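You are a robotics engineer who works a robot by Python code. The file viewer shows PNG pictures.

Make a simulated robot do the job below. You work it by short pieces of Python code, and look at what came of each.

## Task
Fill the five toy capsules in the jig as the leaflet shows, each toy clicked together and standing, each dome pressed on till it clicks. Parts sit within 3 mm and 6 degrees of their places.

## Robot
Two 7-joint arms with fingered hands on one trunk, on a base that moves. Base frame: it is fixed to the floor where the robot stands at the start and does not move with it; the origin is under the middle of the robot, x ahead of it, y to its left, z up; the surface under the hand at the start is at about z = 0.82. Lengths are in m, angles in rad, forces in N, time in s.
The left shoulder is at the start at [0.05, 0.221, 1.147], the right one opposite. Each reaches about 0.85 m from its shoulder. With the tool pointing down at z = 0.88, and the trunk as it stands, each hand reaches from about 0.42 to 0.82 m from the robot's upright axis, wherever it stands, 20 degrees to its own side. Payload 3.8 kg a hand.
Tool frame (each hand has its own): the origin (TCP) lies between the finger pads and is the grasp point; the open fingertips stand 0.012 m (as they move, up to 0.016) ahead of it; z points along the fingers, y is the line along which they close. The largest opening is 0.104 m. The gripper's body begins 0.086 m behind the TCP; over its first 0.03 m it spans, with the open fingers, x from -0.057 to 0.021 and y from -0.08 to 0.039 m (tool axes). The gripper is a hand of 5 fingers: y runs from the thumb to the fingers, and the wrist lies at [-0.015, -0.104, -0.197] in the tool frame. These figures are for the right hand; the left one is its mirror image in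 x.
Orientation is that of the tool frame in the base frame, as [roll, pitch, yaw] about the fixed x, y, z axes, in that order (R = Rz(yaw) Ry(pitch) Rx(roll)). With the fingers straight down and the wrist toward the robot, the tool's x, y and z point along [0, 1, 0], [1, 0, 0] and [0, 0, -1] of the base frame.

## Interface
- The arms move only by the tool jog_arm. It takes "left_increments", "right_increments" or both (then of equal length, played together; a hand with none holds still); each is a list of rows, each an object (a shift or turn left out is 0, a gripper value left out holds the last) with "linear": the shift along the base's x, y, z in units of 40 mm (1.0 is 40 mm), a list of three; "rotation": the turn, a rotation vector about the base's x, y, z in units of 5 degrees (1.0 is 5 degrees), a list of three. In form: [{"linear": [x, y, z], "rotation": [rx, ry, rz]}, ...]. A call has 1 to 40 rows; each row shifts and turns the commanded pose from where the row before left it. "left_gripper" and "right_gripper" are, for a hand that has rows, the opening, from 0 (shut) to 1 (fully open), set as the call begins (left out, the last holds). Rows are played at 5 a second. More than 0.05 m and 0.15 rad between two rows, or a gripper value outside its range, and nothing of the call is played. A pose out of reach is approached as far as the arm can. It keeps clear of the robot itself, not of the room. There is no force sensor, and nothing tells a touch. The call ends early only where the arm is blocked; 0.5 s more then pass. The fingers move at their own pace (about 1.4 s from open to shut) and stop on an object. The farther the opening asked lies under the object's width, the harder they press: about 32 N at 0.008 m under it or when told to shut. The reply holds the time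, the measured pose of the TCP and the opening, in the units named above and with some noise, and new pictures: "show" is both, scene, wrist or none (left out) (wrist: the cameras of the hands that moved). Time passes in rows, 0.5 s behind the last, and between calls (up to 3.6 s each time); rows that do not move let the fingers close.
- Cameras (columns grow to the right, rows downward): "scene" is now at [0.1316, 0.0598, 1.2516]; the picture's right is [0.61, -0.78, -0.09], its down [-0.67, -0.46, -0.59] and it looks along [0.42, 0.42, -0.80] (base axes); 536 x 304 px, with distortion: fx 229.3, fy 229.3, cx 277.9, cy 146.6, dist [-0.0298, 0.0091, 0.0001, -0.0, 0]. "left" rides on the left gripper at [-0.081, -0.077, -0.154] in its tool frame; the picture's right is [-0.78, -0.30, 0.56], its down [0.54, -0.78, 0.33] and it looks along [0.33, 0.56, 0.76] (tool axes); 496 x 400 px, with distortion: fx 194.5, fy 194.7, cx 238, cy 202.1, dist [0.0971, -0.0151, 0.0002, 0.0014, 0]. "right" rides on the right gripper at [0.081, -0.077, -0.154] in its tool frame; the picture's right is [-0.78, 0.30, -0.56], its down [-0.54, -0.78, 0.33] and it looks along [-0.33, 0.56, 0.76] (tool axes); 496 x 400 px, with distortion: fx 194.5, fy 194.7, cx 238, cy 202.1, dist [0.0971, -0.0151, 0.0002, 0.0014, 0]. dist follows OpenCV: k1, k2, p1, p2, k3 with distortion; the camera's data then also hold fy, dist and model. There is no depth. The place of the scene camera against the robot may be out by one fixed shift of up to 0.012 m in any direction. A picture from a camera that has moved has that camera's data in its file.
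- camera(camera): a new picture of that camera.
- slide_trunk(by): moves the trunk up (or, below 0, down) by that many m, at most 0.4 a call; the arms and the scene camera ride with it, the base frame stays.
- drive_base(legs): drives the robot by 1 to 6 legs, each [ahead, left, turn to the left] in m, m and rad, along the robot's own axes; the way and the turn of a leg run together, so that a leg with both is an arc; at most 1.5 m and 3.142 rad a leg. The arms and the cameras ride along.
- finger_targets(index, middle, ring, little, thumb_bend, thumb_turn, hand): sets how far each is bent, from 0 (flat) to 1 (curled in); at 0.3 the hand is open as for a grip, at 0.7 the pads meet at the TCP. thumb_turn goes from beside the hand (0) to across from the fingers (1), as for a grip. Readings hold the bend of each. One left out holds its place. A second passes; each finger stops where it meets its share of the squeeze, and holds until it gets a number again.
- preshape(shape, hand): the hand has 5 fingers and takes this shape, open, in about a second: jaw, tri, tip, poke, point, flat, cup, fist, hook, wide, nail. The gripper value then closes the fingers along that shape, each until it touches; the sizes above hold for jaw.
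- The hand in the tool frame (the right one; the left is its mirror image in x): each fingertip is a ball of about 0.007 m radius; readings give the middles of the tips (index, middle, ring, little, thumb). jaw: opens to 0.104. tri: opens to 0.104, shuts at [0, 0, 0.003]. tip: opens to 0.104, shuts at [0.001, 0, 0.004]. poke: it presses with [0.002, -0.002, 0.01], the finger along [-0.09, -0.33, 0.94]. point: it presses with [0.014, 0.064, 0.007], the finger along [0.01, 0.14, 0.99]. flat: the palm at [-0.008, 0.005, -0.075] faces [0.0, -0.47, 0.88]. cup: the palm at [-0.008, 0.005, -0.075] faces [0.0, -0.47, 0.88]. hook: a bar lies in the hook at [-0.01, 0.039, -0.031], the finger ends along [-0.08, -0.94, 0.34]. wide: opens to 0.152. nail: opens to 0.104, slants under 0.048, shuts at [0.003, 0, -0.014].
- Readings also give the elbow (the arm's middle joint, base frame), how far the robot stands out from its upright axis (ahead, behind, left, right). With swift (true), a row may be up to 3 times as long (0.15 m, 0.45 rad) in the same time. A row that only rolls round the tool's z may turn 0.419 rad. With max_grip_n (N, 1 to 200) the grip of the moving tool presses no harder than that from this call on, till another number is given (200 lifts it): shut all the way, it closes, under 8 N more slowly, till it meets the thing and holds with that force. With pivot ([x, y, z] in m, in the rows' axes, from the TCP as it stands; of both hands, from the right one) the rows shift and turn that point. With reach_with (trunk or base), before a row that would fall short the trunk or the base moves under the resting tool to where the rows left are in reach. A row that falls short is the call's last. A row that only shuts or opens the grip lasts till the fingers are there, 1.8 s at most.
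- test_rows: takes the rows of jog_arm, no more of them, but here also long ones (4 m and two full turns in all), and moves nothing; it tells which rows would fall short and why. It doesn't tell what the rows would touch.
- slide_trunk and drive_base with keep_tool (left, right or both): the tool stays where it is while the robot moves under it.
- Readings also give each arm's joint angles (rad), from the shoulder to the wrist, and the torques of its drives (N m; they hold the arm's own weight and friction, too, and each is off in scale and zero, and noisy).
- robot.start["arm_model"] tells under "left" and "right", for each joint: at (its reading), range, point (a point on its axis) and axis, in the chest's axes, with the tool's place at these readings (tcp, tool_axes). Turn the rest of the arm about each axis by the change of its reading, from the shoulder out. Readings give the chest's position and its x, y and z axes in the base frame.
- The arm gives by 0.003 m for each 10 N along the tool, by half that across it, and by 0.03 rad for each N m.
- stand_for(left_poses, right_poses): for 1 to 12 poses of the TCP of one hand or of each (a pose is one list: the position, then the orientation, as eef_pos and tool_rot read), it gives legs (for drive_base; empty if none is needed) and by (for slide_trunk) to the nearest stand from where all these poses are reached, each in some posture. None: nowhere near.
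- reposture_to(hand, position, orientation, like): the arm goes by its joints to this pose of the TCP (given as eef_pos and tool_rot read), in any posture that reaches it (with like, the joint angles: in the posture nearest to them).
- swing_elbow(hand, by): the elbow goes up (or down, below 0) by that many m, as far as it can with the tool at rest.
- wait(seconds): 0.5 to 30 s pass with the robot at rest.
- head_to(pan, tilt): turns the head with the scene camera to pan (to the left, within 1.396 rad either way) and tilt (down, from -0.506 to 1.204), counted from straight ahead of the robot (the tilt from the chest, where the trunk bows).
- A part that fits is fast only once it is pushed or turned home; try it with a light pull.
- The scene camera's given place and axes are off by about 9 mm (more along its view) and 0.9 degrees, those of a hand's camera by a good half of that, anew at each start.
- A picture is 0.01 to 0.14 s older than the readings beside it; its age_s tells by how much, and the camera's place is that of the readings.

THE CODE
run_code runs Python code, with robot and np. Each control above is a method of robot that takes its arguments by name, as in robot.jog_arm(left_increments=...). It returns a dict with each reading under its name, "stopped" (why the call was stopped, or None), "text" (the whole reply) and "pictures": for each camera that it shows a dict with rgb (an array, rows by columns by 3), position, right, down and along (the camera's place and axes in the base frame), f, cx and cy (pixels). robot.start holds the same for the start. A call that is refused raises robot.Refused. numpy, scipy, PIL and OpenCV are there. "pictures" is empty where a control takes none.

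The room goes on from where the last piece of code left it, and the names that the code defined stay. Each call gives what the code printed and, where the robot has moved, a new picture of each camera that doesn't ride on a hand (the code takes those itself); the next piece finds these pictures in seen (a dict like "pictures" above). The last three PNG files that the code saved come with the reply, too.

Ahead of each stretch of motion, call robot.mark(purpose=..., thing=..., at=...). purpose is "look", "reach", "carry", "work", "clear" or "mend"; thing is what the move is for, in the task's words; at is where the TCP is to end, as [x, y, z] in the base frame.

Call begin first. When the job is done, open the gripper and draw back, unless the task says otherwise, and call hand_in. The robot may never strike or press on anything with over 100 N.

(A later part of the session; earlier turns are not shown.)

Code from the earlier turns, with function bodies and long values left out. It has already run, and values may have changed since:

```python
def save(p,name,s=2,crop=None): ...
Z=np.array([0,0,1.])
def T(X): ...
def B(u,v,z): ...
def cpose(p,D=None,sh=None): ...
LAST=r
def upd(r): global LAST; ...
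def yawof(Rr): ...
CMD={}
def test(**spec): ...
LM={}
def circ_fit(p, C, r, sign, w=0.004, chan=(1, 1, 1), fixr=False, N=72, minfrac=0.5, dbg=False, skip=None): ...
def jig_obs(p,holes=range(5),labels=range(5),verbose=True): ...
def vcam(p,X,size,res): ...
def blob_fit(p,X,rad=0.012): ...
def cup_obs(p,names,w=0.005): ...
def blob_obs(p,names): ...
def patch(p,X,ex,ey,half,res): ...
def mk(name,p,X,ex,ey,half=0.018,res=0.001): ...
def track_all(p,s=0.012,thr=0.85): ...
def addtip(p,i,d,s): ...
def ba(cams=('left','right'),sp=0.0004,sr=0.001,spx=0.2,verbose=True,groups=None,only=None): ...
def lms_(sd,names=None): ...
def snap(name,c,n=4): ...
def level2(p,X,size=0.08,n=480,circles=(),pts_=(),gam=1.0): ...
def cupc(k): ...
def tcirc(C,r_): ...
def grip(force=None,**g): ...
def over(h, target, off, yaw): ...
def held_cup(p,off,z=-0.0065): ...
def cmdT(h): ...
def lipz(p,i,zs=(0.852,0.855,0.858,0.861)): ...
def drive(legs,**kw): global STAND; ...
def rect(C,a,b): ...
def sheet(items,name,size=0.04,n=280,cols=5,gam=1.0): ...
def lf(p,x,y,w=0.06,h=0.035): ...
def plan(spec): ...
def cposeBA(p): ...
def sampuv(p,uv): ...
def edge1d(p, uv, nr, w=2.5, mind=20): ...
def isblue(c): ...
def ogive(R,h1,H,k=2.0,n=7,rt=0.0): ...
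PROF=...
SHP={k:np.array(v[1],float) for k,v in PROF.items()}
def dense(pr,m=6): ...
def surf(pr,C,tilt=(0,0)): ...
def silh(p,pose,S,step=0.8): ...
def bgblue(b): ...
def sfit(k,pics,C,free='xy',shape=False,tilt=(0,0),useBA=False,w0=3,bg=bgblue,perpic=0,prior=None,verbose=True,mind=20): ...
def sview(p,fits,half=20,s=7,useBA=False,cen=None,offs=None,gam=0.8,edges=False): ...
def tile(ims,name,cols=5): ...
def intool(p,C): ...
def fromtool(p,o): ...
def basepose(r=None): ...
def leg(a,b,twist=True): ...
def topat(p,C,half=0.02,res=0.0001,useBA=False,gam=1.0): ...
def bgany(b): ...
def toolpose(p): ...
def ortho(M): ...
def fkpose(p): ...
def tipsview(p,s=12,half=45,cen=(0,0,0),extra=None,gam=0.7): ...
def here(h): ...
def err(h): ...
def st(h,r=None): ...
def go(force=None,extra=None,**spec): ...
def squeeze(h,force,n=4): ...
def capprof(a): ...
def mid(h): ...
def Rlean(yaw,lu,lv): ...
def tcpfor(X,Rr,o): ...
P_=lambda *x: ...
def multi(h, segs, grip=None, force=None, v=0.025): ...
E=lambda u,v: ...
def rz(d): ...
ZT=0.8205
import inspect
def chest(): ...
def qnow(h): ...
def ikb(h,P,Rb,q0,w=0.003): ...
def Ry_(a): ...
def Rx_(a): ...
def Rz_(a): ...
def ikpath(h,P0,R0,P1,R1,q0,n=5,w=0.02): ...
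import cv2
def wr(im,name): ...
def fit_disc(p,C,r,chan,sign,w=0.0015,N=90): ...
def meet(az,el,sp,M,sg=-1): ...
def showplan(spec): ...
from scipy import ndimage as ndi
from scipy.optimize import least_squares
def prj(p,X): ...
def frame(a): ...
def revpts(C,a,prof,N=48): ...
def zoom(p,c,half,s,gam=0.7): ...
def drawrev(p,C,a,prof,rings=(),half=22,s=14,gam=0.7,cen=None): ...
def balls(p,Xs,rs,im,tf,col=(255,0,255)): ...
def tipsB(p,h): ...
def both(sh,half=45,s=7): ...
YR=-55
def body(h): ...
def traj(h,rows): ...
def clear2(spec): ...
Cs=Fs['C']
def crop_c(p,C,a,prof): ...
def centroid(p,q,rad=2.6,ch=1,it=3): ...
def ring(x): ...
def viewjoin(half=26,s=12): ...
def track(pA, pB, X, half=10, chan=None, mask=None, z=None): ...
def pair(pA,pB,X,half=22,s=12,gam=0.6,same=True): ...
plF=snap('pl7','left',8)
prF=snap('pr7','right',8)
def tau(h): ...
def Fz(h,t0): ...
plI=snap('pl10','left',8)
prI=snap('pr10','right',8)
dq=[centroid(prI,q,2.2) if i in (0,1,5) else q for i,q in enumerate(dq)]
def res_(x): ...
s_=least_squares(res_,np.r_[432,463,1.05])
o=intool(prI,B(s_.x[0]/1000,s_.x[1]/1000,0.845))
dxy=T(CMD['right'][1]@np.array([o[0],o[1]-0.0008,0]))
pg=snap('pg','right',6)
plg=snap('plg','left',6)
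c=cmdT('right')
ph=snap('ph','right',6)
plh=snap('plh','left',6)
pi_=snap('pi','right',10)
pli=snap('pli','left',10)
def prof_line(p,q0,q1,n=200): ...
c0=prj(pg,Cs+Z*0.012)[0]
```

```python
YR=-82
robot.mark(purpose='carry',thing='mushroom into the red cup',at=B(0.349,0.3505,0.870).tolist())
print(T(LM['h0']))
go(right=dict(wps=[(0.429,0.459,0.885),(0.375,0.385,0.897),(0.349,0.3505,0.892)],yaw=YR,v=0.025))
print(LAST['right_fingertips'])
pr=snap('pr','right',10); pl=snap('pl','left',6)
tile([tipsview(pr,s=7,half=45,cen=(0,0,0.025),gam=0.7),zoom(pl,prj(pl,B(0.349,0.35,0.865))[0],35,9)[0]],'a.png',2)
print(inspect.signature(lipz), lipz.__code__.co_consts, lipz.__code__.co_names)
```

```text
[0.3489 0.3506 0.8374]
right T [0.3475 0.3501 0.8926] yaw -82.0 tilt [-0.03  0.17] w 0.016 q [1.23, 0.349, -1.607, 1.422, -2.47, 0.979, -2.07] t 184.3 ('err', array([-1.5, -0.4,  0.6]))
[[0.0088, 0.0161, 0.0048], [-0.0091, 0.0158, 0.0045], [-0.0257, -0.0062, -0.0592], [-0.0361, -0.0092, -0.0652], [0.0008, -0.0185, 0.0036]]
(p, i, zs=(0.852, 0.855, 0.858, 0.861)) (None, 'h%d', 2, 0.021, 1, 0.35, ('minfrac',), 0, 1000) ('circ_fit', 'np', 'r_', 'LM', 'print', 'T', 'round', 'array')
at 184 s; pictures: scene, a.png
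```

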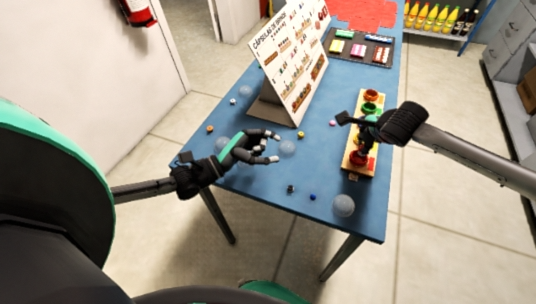

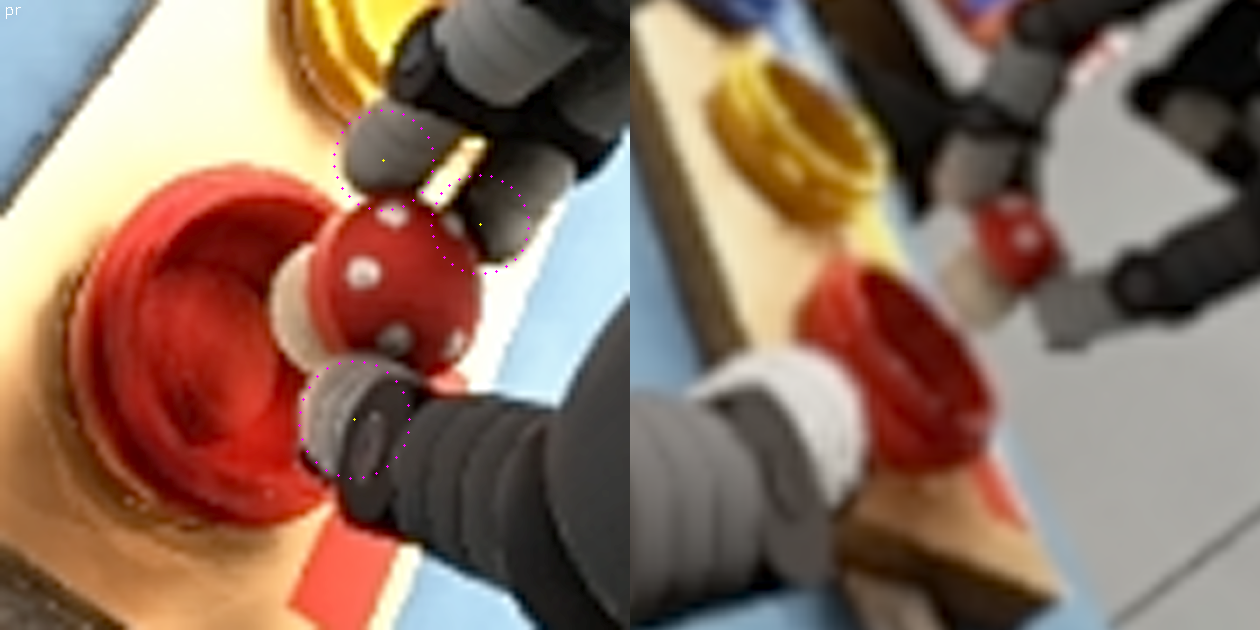

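```python
lipz(pr,0)
def cupview(p,C,foot=None,half=36,s=14,gam=0.8,extra=()):
    im,tf=zoom(p,prj(p,C-Z*0.005)[0],half,s,gam)
    for r,dz,col in [(0.0211,0,(0,255,0)),(0.0237,0,(0,255,0)),(0.0275,-0.007,(0,255,255)),(0.0145,-0.0245,(255,255,0))]:
        q=tf(prj(p,revpts(C,Z,[(r,dz)],72)))
        for x in q: cv2.circle(im,tuple(np.round(x).astype(int).tolist()),1,col,-1)
    for Cx,r in extra:
        q=tf(prj(p,revpts(Cx,Z,[(r,0)],48)))
        for x in q: cv2.circle(im,tuple(np.round(x).astype(int).tolist()),1,(255,0,255),-1)
    return im
Cl=B(0.3489,0.3506,0.857)
wr(cupview(pr,Cl,extra=[(fromtool(pr,np.array([0,0,0.0235])),0.009),(fromtool(pr,np.array([0,0,0.005])),0.0129)]),'a.png')
```

```text
0.852 [-1.4 -0.8] [0.0214 0.0003 0.5139]
0.855 [-0.2  0.6] [0.021  0.0003 0.5278]
0.858 [0.7 1.9] [0.0209 0.0003 0.4722]
0.861 [2.9 1.2] [0.0221 0.0004 0.5556]
at 184 s; pictures: a.png
```

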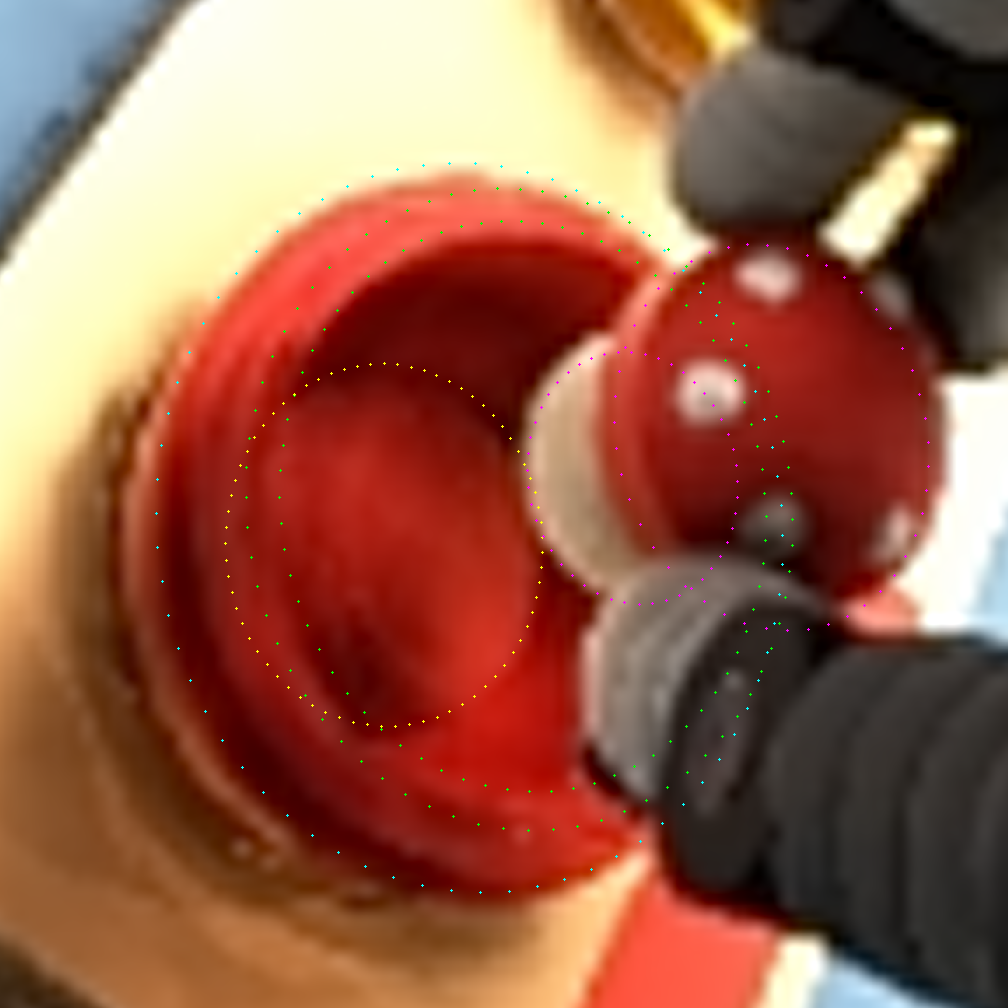

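```python
c=cmdT('right')
go(right=dict(wps=[(c[0]+0.0012,c[1]+0.0015,0.880),(c[0]+0.0012,c[1]+0.0015,0.8695)],yaw=YR,v=0.01))
t0=tau('right'); print(t0)
pr=snap('pr','right',10); pl=snap('pl','left',8)
lipz(pr,0,zs=(0.855,0.857,0.859))
im=cupview(pr,Cl,extra=[(fromtool(pr,np.array([0,0,0.0235])),0.009),(fromtool(pr,np.array([0,0,0.005])),0.0129)],half=40,s=9)
tile([im,zoom(pl,prj(pl,B(0.349,0.35,0.865))[0],30,12)[0]],'a.png',2)
```

```text
right T [0.349  0.3498 0.8703] yaw -81.9 tilt [-0.06  0.05] w 0.0157 q [1.197, 0.326, -1.627, 1.379, -2.506, 0.942, -2.053] t 185.5 ('err', array([-1.2, -2.2,  0.8]))
[14.18 -0.01  6.    2.59 -0.72 -0.36  0.13]
0.855 [ 1.5 -2. ] [0.0213 0.0003 0.4306]
0.857 [ 2.5 -0.9] [0.0209 0.0003 0.4722]
0.859 [1.9 0.8] [0.0219 0.0003 0.5278]
at 186 s; pictures: scene, a.png
```

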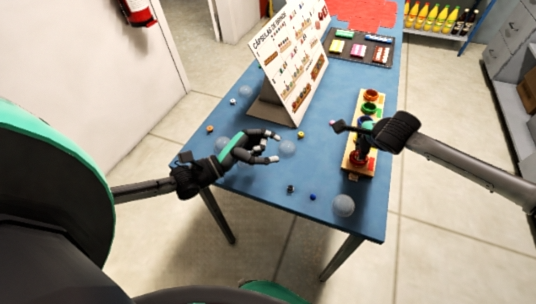

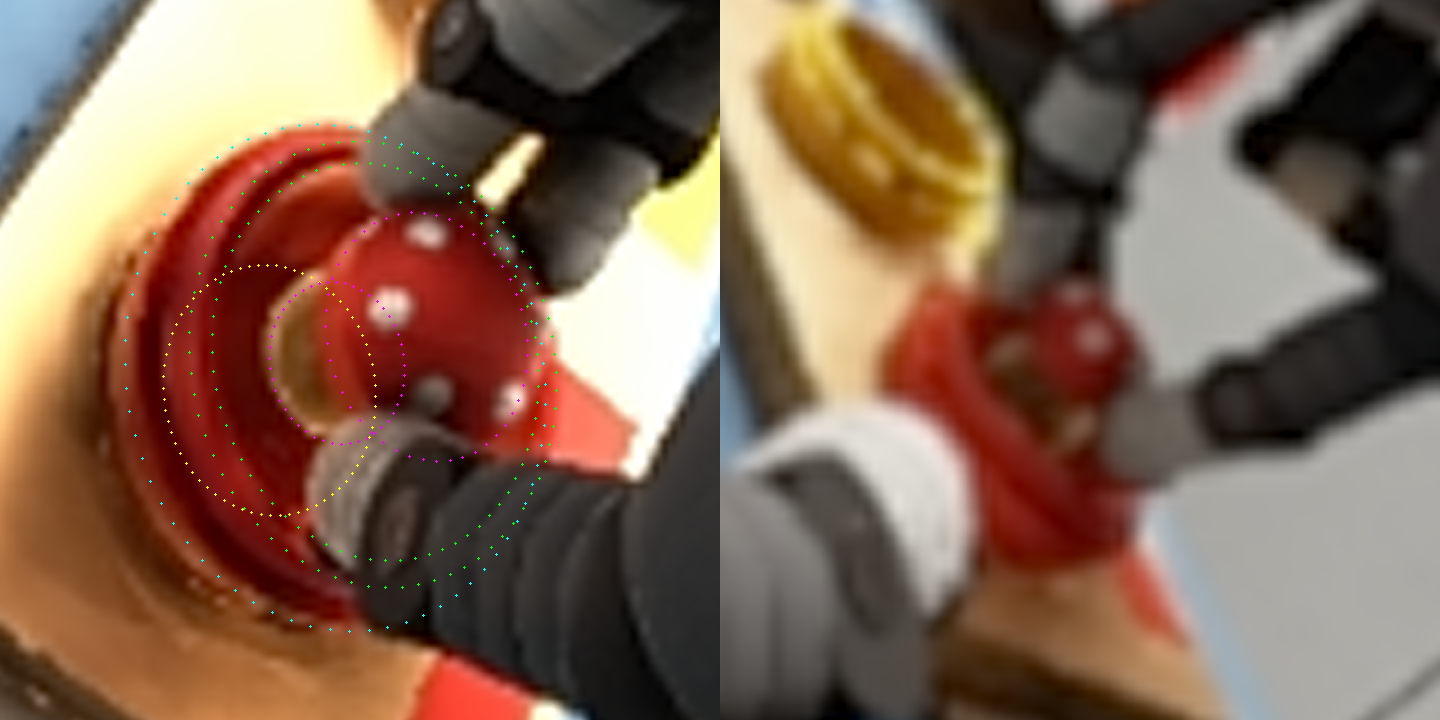

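```python
c=cmdT('right')
go(right=dict(wps=[(c[0]+0.0007,c[1]+0.0005,0.8675)],yaw=YR,v=0.002))
print(tau('right'),Fz('right',t0),LAST['right_fingertips'])
p2=snap('p2','right',8); pl2=snap('pl2','left',8)
tile(pair(pr,p2,Cl,half=40,s=8)+pair(pl,pl2,Cl,half=20,s=16),'a.png',2)
print('pink',track(pr,p2,B(0.4518,0.2183,ZT+0.008),16))
```

```text
right T [0.3504 0.3517 0.8684] yaw -81.9 tilt [-0.01  0.12] w 0.0157 q [1.196, 0.328, -1.628, 1.379, -2.51, 0.941, -2.049] t 186.6 ('err', array([-0.5, -0.8,  0.9]))
[13.84 -0.12  5.62  2.45 -0.6  -0.32 -0.05] 0.9 [[0.0088, 0.0161, 0.0048], [-0.0095, 0.0187, 0.004], [-0.0257, -0.0062, -0.0592], [-0.0361, -0.0092, -0.0652], [0.0008, -0.0185, 0.0036]]
pink (array([1.94, 0.73]), np.float64(0.02))
at 187 s; pictures: scene, a.png
```

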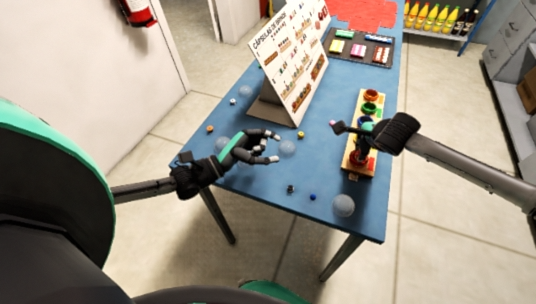

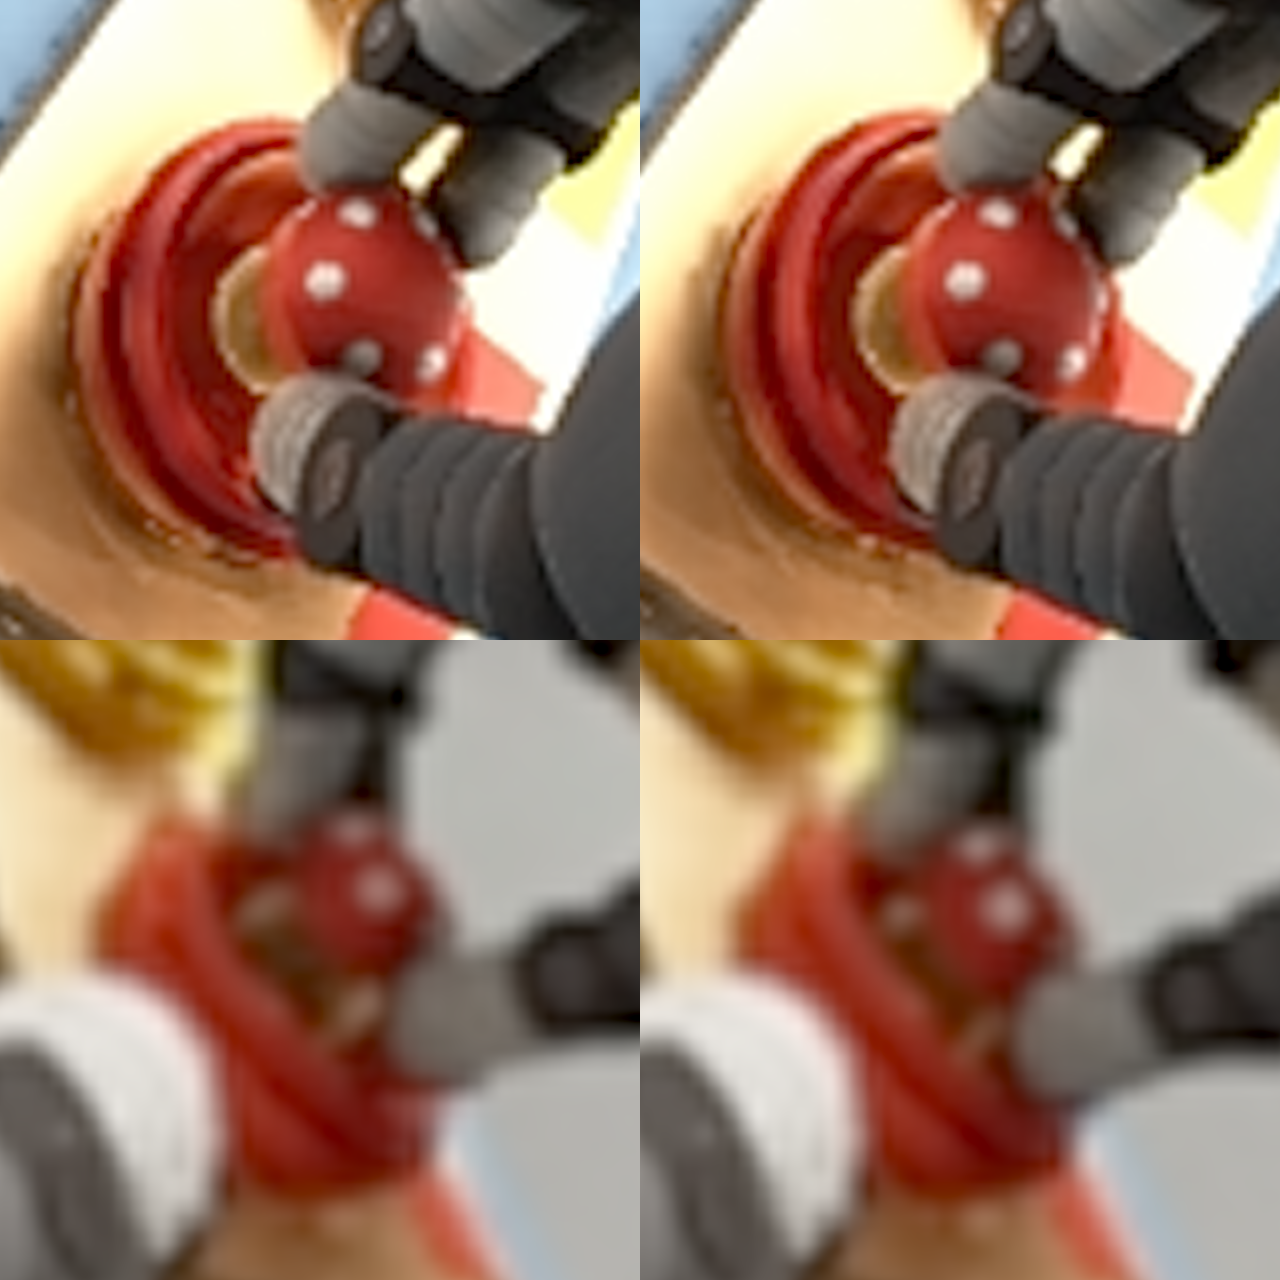

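```python
robot.mark(purpose='clear',thing='mushroom',at=B(0.3508,0.3525,0.895).tolist())
grip(right=0.30)
p3=snap('p3','right',8)
wr(cupview(p3,Cl,half=40,s=12),'a.png')
```

```text
right T [0.3506 0.3516 0.8681] yaw -81.9 tilt [-0.01  0.13] w 0.0323 q [1.196, 0.326, -1.628, 1.379, -2.51, 0.939, -2.049] t 188.2 ('err', array([-0.3, -0.9,  0.6]))
   tips [[0.0088, 0.0219, 0.0043], [-0.0091, 0.0227, 0.004], [-0.0009, -0.0247, 0.0027]]
at 188 s; pictures: scene, a.png
```

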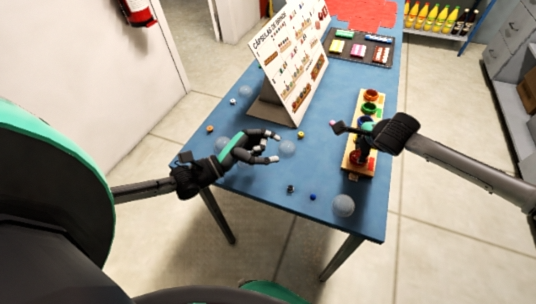

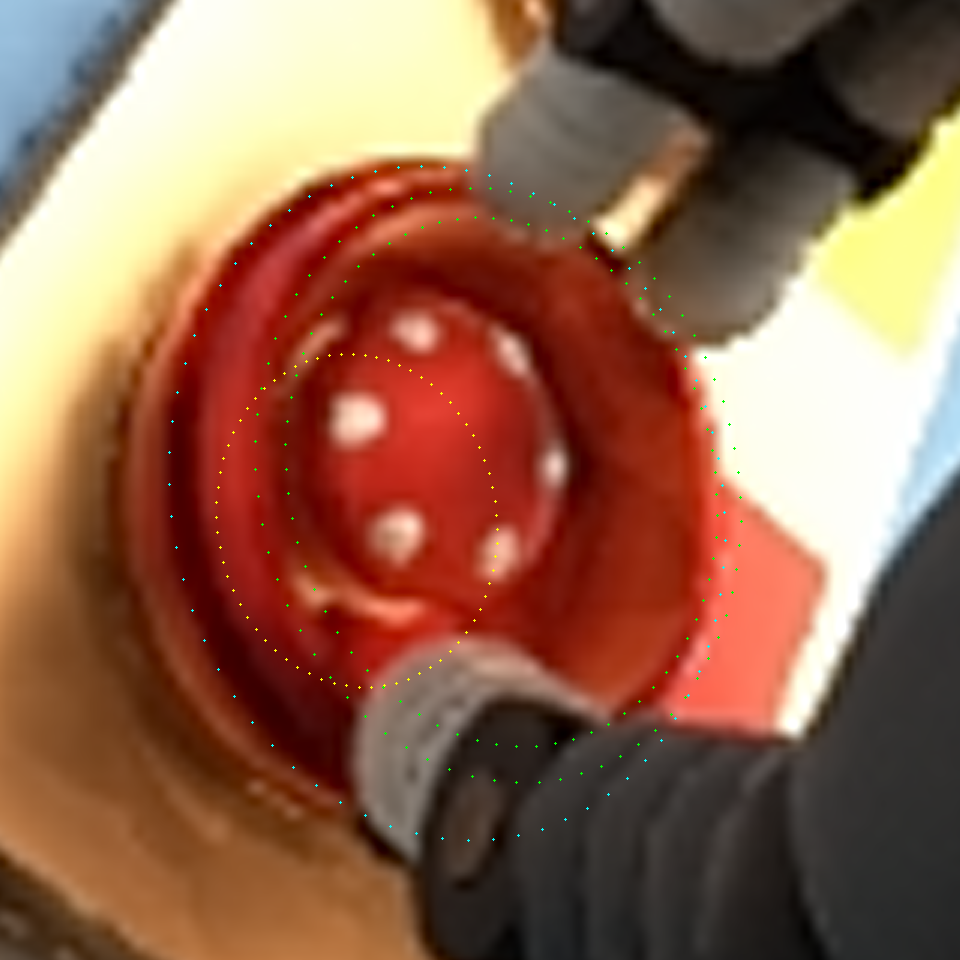

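```python
c0=prj(p3,Cl-Z*0.005)[0]
dq=[c0+(np.array(q)-480)/12 for q in [(356,418),(415,331),(511,352),(553,466),(500,552),(398,535)]]
dq=[centroid(p3,q,2.2) for q in dq]
def res_(x):
    P=ring(np.r_[x[:5],9.13,x[5]]); w=np.array([1,1,0.6,0.4,0.6,1])[:,None]
    return np.r_[((prj(p3,P)-np.array(dq))*w).ravel(),(x[2]-857)*0.5]
s_=least_squares(res_,np.r_[350,351,857,0,0,0.5]); print(s_.x,np.degrees(s_.x[3:]),s_.fun.round(2))
# same fit for the level mushroom on the table, to show the fit's own tilt bias
c0=prj(prF,Cs+Z*0.012)[0]
dq0=[c0+(np.array(q)-np.array([528+264,264]))/12 for q in [(805,198),(856,108),(944,114),(996,210),(955,315),(852,308)]]
dq0=[centroid(prI,q,2.2) if i in (0,1,5) else q for i,q in enumerate(dq0)]
s0=least_squares(lambda x:np.r_[((prj(prI,ring(np.r_[x[:5],9.13,x[5]]))-np.array(dq0))*np.array([1,1,0.6,0.4,0.6,1])[:,None]).ravel(),(x[2]-845)*0.5],np.r_[430,462,845,0,0,1.0]); print(s0.x,np.degrees(s0.x[3:]))
ims=[cupview(p3,B(0.3489+du,0.3506+dv,0.857),half=36,s=9) for du,dv in [(0.0015,0.0003),(0.002,0.001)]]
tile(ims,'a.png',2)
```

```text
[354.4938 351.7047 857.0876   0.0026  -0.0026   0.446 ] [ 0.1512 -0.1489 25.5528] [ 0.06  0.04  0.03  0.1   0.02  0.18 -0.06 -0.23 -0.01 -0.17 -0.08 -0.04  0.04]
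[430.4018 462.2259 845.1047  -0.0021   0.0067   1.002 ] [-0.1205  0.3858 57.4123]
at 188 s; pictures: a.png
```

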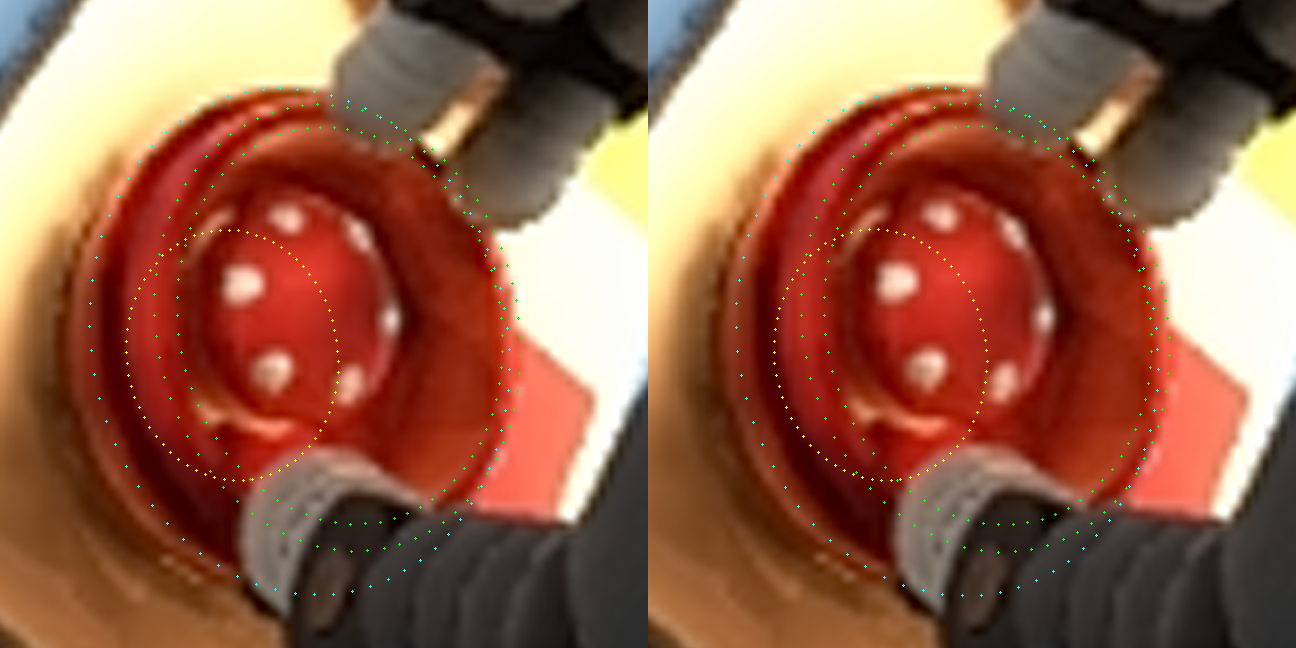

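```python
pl3=snap('pl3','left',16)
xr=s_.x.copy()
oR=cpose(p3)[0]; Cr=B(*(xr[:3]/1000)); los=(Cr-oR)/abs((Cr-oR)[2])
ims=[]
for t in (0,0.004):
    im,tf=zoom(pl3,prj(pl3,Cl)[0],18,18,0.7)
    Cc_=B(0.3507,0.3511,0.857)
    for r,dz,col in [(0.0211,0,(0,255,0)),(0.0237,0,(0,255,0)),(0.0275,-0.007,(0,255,255))]:
        for x in tf(prj(pl3,revpts(Cc_,Z,[(r,dz)],72))): cv2.circle(im,tuple(np.round(x).astype(int).tolist()),1,col,-1)
    P=ring(np.r_[xr[:5],9.13,xr[5]])+los*t
    for x in tf(prj(pl3,P)): cv2.circle(im,tuple(np.round(x).astype(int).tolist()),6,(255,255,0),1)
    ims.append(im)
tile(ims,'a.png',2)
```

```text
at 188 s; pictures: a.png
```

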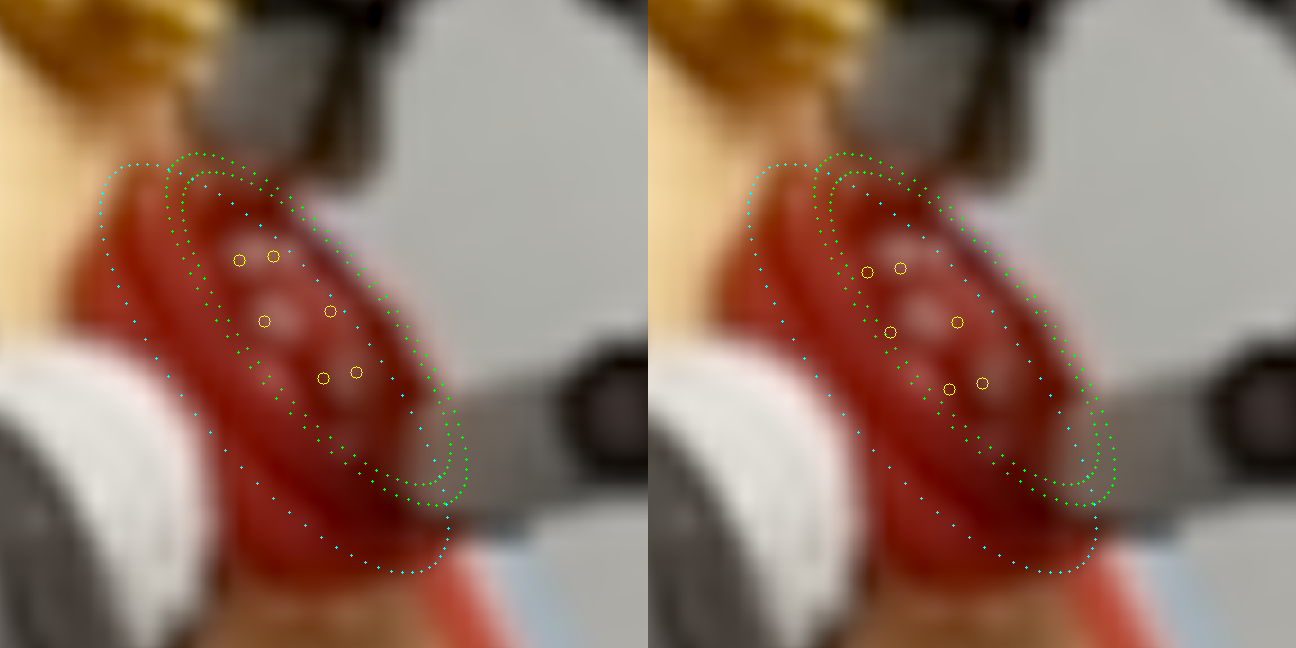

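```python
robot.mark(purpose='mend',thing='mushroom: slide it to the middle of the red cup',at=B(0.351,0.352,0.8665).tolist())
c=cmdT('right'); h_=T(toolpose(p3)[0]); e=h_-c; print(e)
cap=np.array([354.9,352.2])/1000; cup=np.array([0.3507,0.3511])
ny=T(CMD['right'][1]@np.array([0,0.0010,0]))[:2]
st_=cap-e[:2]-ny; en_=cup-e[:2]-ny
go(right=dict(wps=[(c[0],c[1],0.8735),(st_[0],st_[1],0.8745)],yaw=YR,v=0.005))
go(right=dict(wps=[(st_[0],st_[1],0.8715)],yaw=YR,v=0.002,grip=0.0,delay=4),force=4)
t0=tau('right'); print(LAST['right_fingertips'])
go(right=dict(wps=[(st_[0],st_[1],0.8665)],yaw=YR,v=0.002))
print(Fz('right',t0),LAST['right_fingertips'])
p4=snap('p4','right',8)
wr(cupview(p4,B(0.3507,0.3511,0.857),half=40,s=10),'a.png')
```

```text
[-0.0003 -0.0009  0.0006]
right T [0.3536 0.3517 0.8741] yaw -81.9 tilt [-0.13  0.09] w 0.0325 q [1.204, 0.325, -1.625, 1.393, -2.506, 0.958, -2.044] t 189.2 ('err', array([-1.4, -2.4, -0.4]))
right T [0.3538 0.3524 0.8709] yaw -81.9 tilt [-0.2   0.11] w 0.0 q [1.199, 0.323, -1.627, 1.389, -2.512, 0.953, -2.04] t 192.1 ('err', array([-1.2, -1.8, -0.6]))
[[0.0077, 0.003, 0.0035], [-0.0083, 0.0026, 0.0045], [-0.0247, -0.0058, -0.0613], [-0.0372, -0.0067, -0.0673], [0.0, -0.006, 0.0027]]
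right T [0.3553 0.3529 0.8683] yaw -81.8 tilt [-0.05  0.01] w 0.0 q [1.196, 0.318, -1.628, 1.379, -2.515, 0.946, -2.04] t 193.1 ('err', array([ 0.3, -1.3,  1.8]))
4.0 [[0.0077, 0.003, 0.0035], [-0.0091, 0.0017, 0.0033], [-0.0247, -0.0058, -0.0613], [-0.0372, -0.0067, -0.0673], [0.0, -0.006, 0.0027]]
at 193 s; pictures: scene, a.png
```

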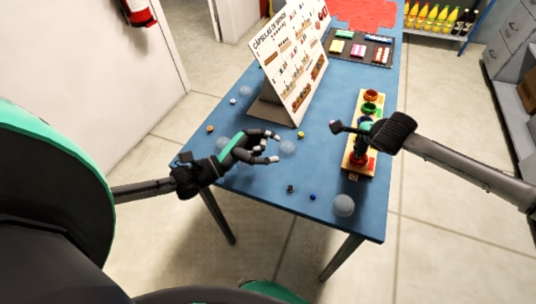

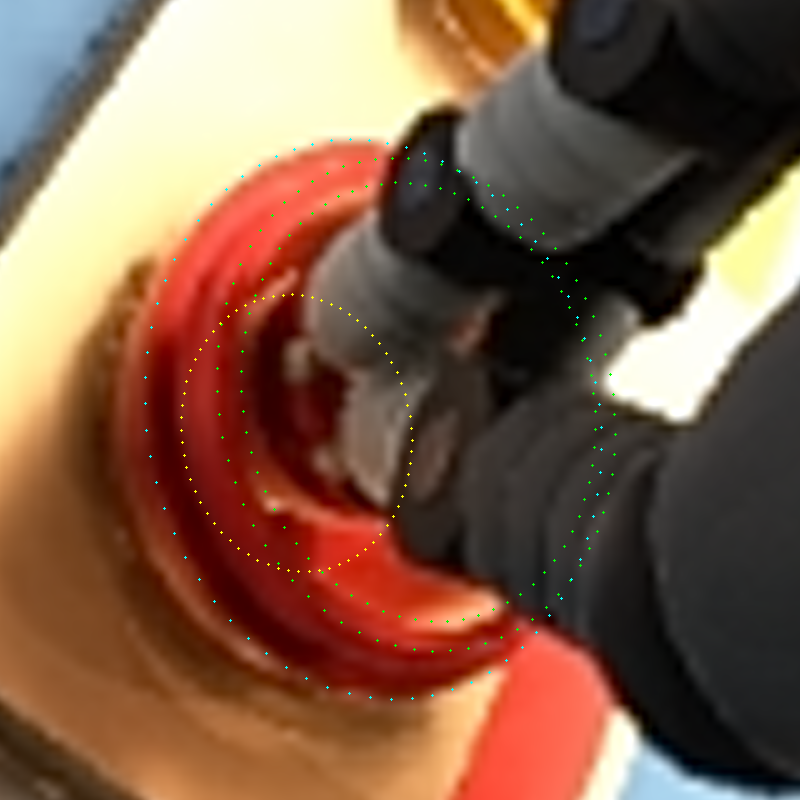

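```python
go(right=dict(wps=[(en_[0]-0.0003,en_[1],0.8670)],yaw=YR,v=0.0012))
print(Fz('right',t0))
p5=snap('p5','right',6)
robot.mark(purpose='clear',thing='mushroom',at=B(en_[0],en_[1],0.90).tolist())
go(right=dict(wps=[(en_[0]-0.0003,en_[1],0.880),(en_[0]-0.004,en_[1],0.897)],yaw=YR,v=0.012))
p6=snap('p6','right',10)
tile([cupview(p,B(0.3507,0.3511,0.857),half=36,s=9) for p in (p5,p6)],'a.png',2)
```

```text
right T [0.3511 0.3521 0.8691] yaw -81.8 tilt [ 0.08 -0.02] w 0.0 q [1.196, 0.326, -1.628, 1.382, -2.513, 0.939, -2.044] t 194.5 ('err', array([ 0.5, -1. ,  2.1]))
4.8
right T [0.3462 0.3519 0.8966] yaw -81.8 tilt [0.02 0.08] w 0.0 q [1.223, 0.363, -1.588, 1.449, -2.478, 0.997, -2.075] t 195.7 ('err', array([-0.7, -1.2, -0.4]))
at 196 s; pictures: scene, a.png
```

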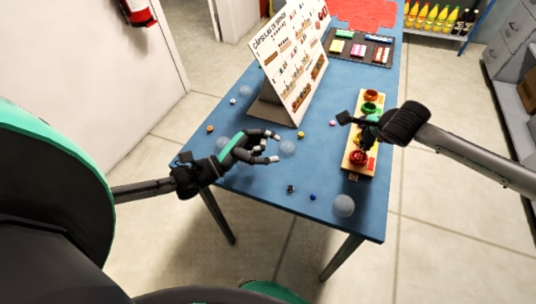

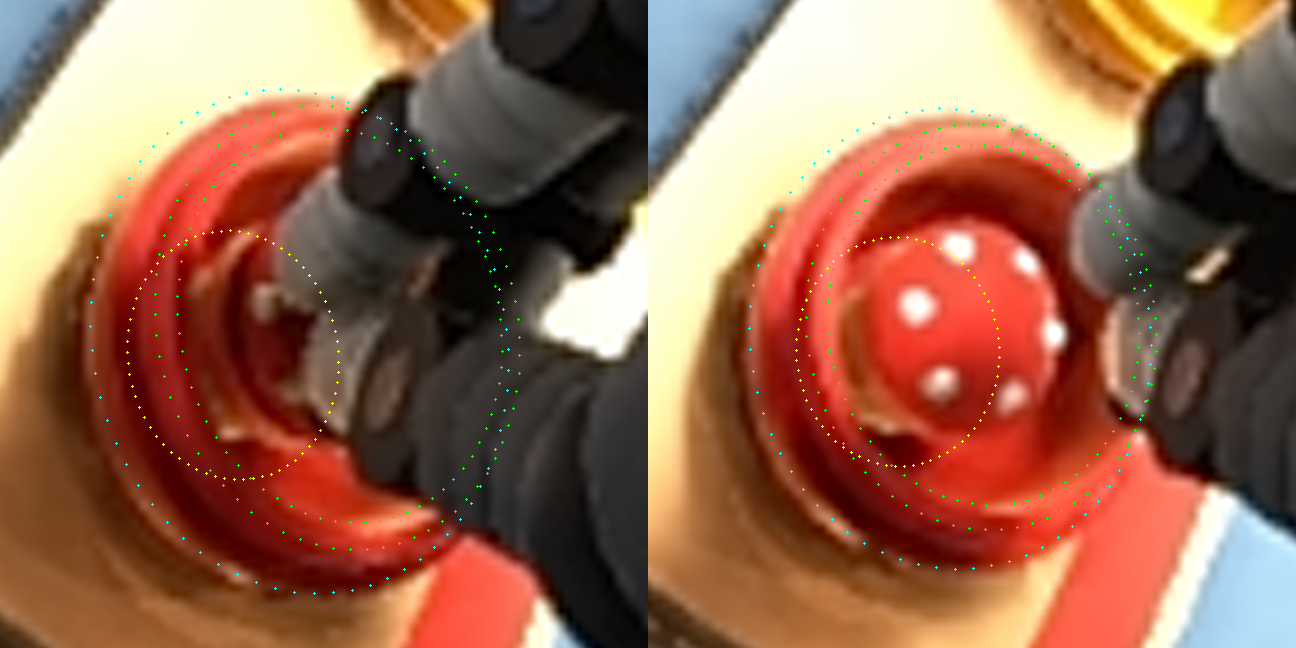

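```python
Cd=B(0.3507,0.3511,0.857)
c0=prj(p6,Cd-Z*0.005)[0]
dq=[c0+(np.array(q)-np.array([648+324,324]))/9 for q in [(916,305),(958,246),(1025,261),(1053,333),(1012,397),(941,383)]]
dq=[centroid(p6,q,2.2) for q in dq]
def res_(x):
    P=ring(np.r_[x[:5],9.13,x[5]]); w=np.array([1,1,0.6,0.6,0.6,1])[:,None]
    return np.r_[((prj(p6,P)-np.array(dq))*w).ravel(),(x[2]-858)*0.5]
s_=least_squares(res_,np.r_[350,351,857,0,0,0.5]); print(s_.x,np.degrees(s_.x[3:]),s_.fun.round(2))
lipz(p6,0,zs=(0.855,0.857,0.859))
for r,dz,sg,ch in [(0.0211,0,1,(1,1,1)),(0.0275,-0.007,1,(0,1,1))]:
    f_=circ_fit(p6,Cd+Z*dz,r,sg,w=0.003,chan=ch,minfrac=0.3); print(T(f_[0]),f_[1:])
def topcup(p,C,z,half=0.034,res=0.0001,circles=(),gam=0.8):
    im=topat(p,np.r_[C[:2],z],half=half,res=res,gam=gam).copy(); n=im.shape[0]//2
    for r in circles:
        for a_ in np.arange(0,360,5): cv2.circle(im,(int(round(n+r/res*np.cos(np.radians(a_)))),int(round(n+r/res*np.sin(np.radians(a_))))),1,(0,255,0),-1)
    return im
tile([topcup(p6,B(0.3495,0.3513,0),0.857,circles=(0.0211,0.0237)),topcup(p6,B(0.3495,0.3513,0),0.850,circles=(0.0275,))],'a.png',2)
```

```text
[351.6583 352.3235 858.0102   0.0368   0.0022   0.4291] [ 2.1071  0.1279 24.587 ] [-0.12  0.01  0.06 -0.01  0.03  0.04 -0.04  0.04 -0.08 -0.12  0.1   0.02  0.01]
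0.855 [-0.1 -0.8] [0.021  0.0003 0.75  ]
0.857 [0.7 0.1] [0.0207 0.0003 0.7361]
0.859 [1.4 1. ] [0.0205 0.0003 0.7361]
[0.3496 0.3507 0.857 ] (np.float64(0.020735831365832458), np.float64(0.00031071272821265136), np.float64(0.75))
[0.3493 0.351  0.85  ] (np.float64(0.027477910715607075), np.float64(0.0002848068090080487), np.float64(0.6805555555555555))
at 196 s; pictures: a.png
```

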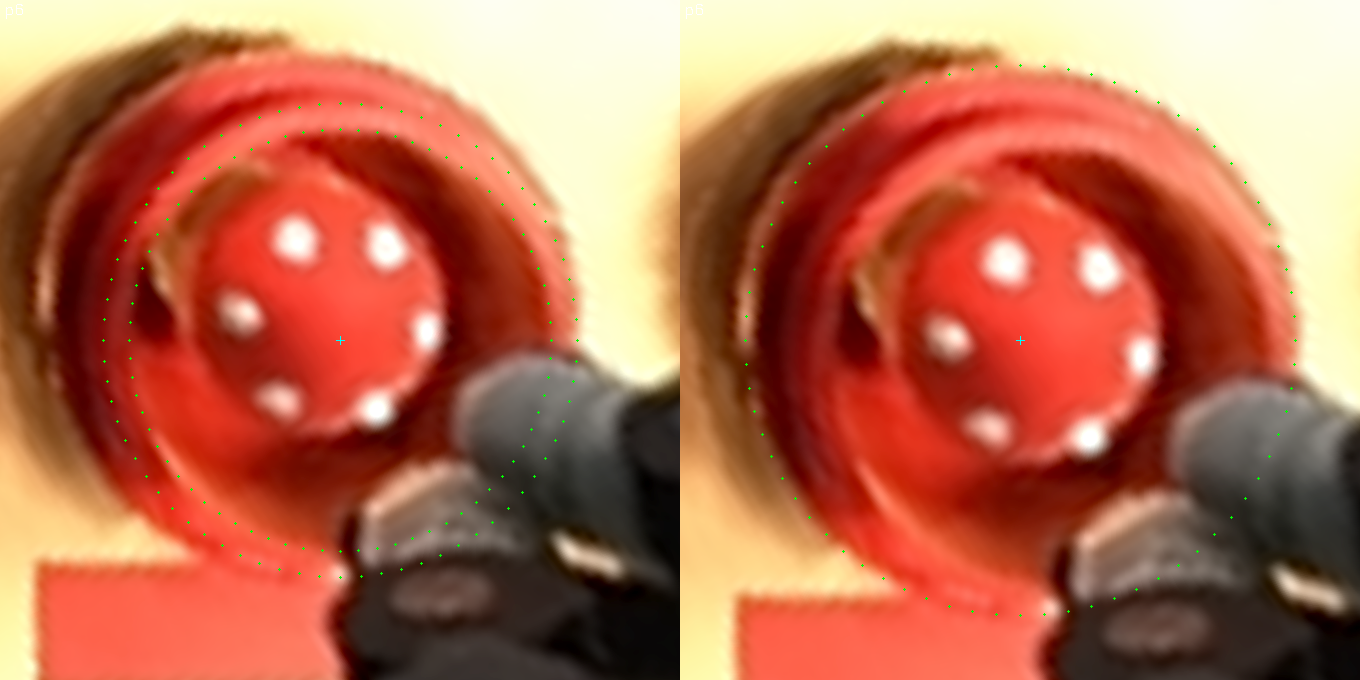

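```python
YL=-110
robot.mark(purpose='reach',thing='blue rocket nose',at=B(0.436,0.503,0.833).tolist())
upd(robot.preshape(shape='tri',hand='left'))
spec=dict(left=dict(wps=[(0.50,0.495,0.925),(0.4375,0.5015,0.862)],yaw=YL,grip=0.28,rs=(0,0.9),w=0.13),right=dict(wps=[(0.32,0.36,0.93),(0.17,0.45,0.97)],yaw=-85,v=0.04))
test(**spec); clear2(spec); showplan(spec)
```

```text
16 rows: ['every row is in reach']
hand-hand clearance mm [138, 140, 146, 155, 163, 169, 174, 178, 175, 163, 151, 141, 133, 127, 128, 133, 136]
left
[[-2.9, 1.3, -0.8, 2.1], [-6.7, 3.0, -1.8, 4.9], [-9.5, 4.3, -2.6, 7.0], [-9.5, 4.3, -2.6, 7.0], [-9.5, 4.3, -2.6, 7.0], [-9.4, 4.1, -3.0, 7.0], [-8.8, 2.9, -4.6, 7.0], [-8.0, 1.6, -6.5, 7.0], [-7.6, 0.8, -7.6, 7.0], [-7.6, 0.8, -7.6, 7.0], [-7.6, 0.8, -7.6, 7.0], [-7.6, 0.8, -7.6, 7.0], [-7.6, 0.8, -7.6, 7.0], [-7.6, 0.8, -7.6, 4.2], [-5.3, 0.6, -5.4, 0.0], [-2.3, 0.2, -2.3, 0.0]]
right
[[-3.0, 0.8, 3.7, 0.1], [-6.9, 1.8, 8.5, 0.2], [-9.9, 2.6, 12.1, 0.2], [-11.2, 4.7, 8.8, 0.2], [-12.9, 7.4, 4.5, 0.2], [-13.3, 8.0, 3.5, 0.2], [-13.3, 8.0, 3.5, 0.2], [-13.3, 8.0, 3.5, 0.2], [-13.3, 8.0, 3.5, 0.2], [-13.3, 8.0, 3.5, 0.2], [-13.3, 8.0, 3.5, 0.2], [-13.3, 8.0, 3.5, 0.2], [-13.3, 8.0, 3.5, 0.2], [-13.3, 8.0, 3.5, 0.2], [-9.3, 5.6, 2.5, 0.2], [-4.0, 2.4, 1.1, 0.1]]
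at 197 s; pictures: scene
```

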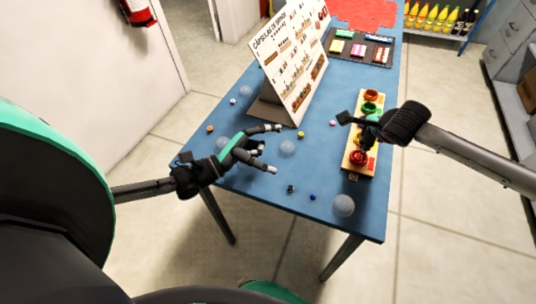

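```python
go(**spec)
pl=snap('pn0','left',10)
save(pl,'b.png',2)
NOSEP=[(r/1000,z/1000) for r,z in np.array(PROF['nose'][0](SHP['nose'])).tolist()]; print(np.round(np.array(NOSEP)*1000,1).tolist())
Fn=sfit('nose',[pl],B(0.436,0.503,ZT),bg=bgany)
print(intool(pl,Fn['C']))
tile([drawrev(pl,Fn['C'],Z,NOSEP,half=16,s=18,gam=0.6),topcup(pl,B(0.3495,0.351,0),0.857,half=0.0288,circles=(0.0211,0.0237))],'a.png',2)
```

```text
left T [0.4378 0.5027 0.8609] yaw -110.1 tilt [-0.19  0.08] w 0.0296 q [0.201, 0.681, -0.799, 2.136, 0.148, -1.222, 0.782] t 200.6 ('err', array([ 0.3,  1.2, -1.1]))
right T [0.1699 0.4476 0.9703] yaw -85.0 tilt [-0.09 -0.19] w 0.0 q [1.285, 1.072, -1.538, 2.077, -2.367, 1.014, -2.15] t 200.6 ('err', array([-0.1, -2.4,  0.3]))
[[8.6, 0.0], [8.6, 4.4], [8.1, 6.7], [7.3, 8.4], [6.2, 9.9], [4.9, 11.3], [3.4, 12.6], [1.8, 13.9], [0.0, 15.1]]
nose T [0.4357 0.505  0.8205] tilt [0. 0.] sd [0.13 0.13 0.   0.   0.  ] shape [ 8.6  4.4 15.1] [('pn0', np.float64(0.8), -0.27, 0.71)]
[-0.0026 -0.0014  0.0404]
at 201 s; pictures: scene, b.png, a.png
```

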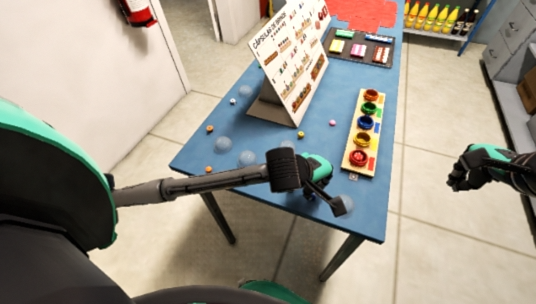

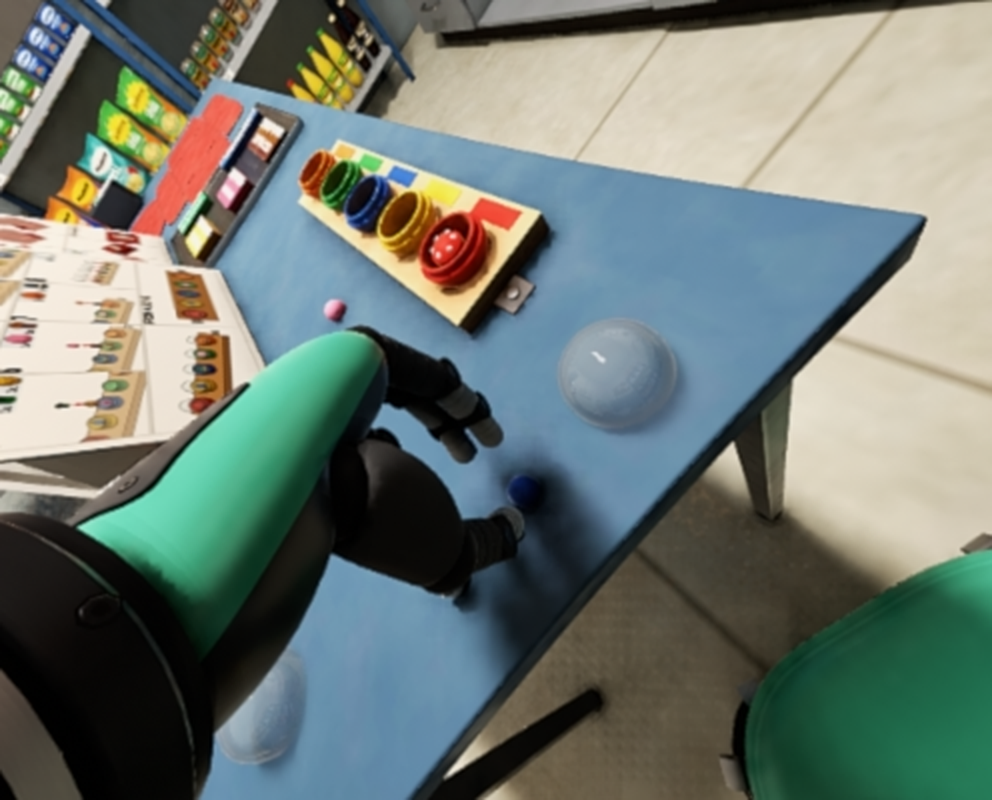

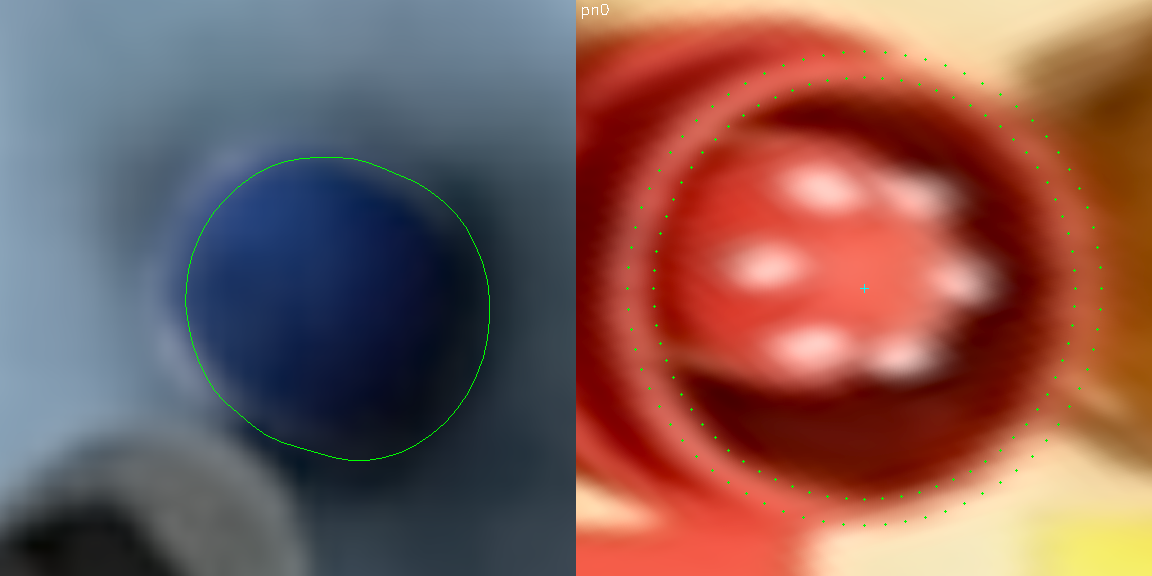

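```python
c=cmdT('left'); dxy=T(CMD['left'][1]@np.array([-0.001,-0.0006+0.0008,0]))
go(left=dict(wps=[(c[0]+dxy[0],c[1]+dxy[1],0.845),(c[0]+dxy[0],c[1]+dxy[1],0.8336)],yaw=YL,v=0.012,grip=0.23))
t0=tau('left'); print(t0,LAST['left_fingertips'])
pa=snap('pa','left',8)
wr(tipsview(pa,s=14,half=28,cen=(0,0,0.005),gam=0.55),'a.png')
Fn=sfit('nose',[pa],fromtool(pa,np.array([0,0,0.0131])),bg=bgany); print(intool(pa,Fn['C']))
```

```text
left T [0.4351 0.5041 0.8338] yaw -110.2 tilt [-0.33  0.09] w 0.0247 q [0.175, 0.661, -0.82, 2.066, 0.103, -1.15, 0.792] t 201.8 ('err', array([-1.4,  2.5,  0.2]))
[ 5.64  2.22  4.82  4.52 -0.47  0.48 -0.03] [[-0.0095, 0.0192, 0.0041], [0.009, 0.0189, 0.0039], [0.0251, -0.0066, -0.0548], [0.0362, -0.0079, -0.0625], [0.0001, -0.0199, 0.0029]]
nose T [0.4343 0.5038 0.8207] tilt [0. 0.] sd [0.11 0.13 0.   0.   0.  ] shape [ 8.6  4.4 15.1] [('pa', np.float64(0.67), 0.14, 0.62)]
[-0.0005  0.0005  0.0131]
at 202 s; pictures: scene, a.png
```

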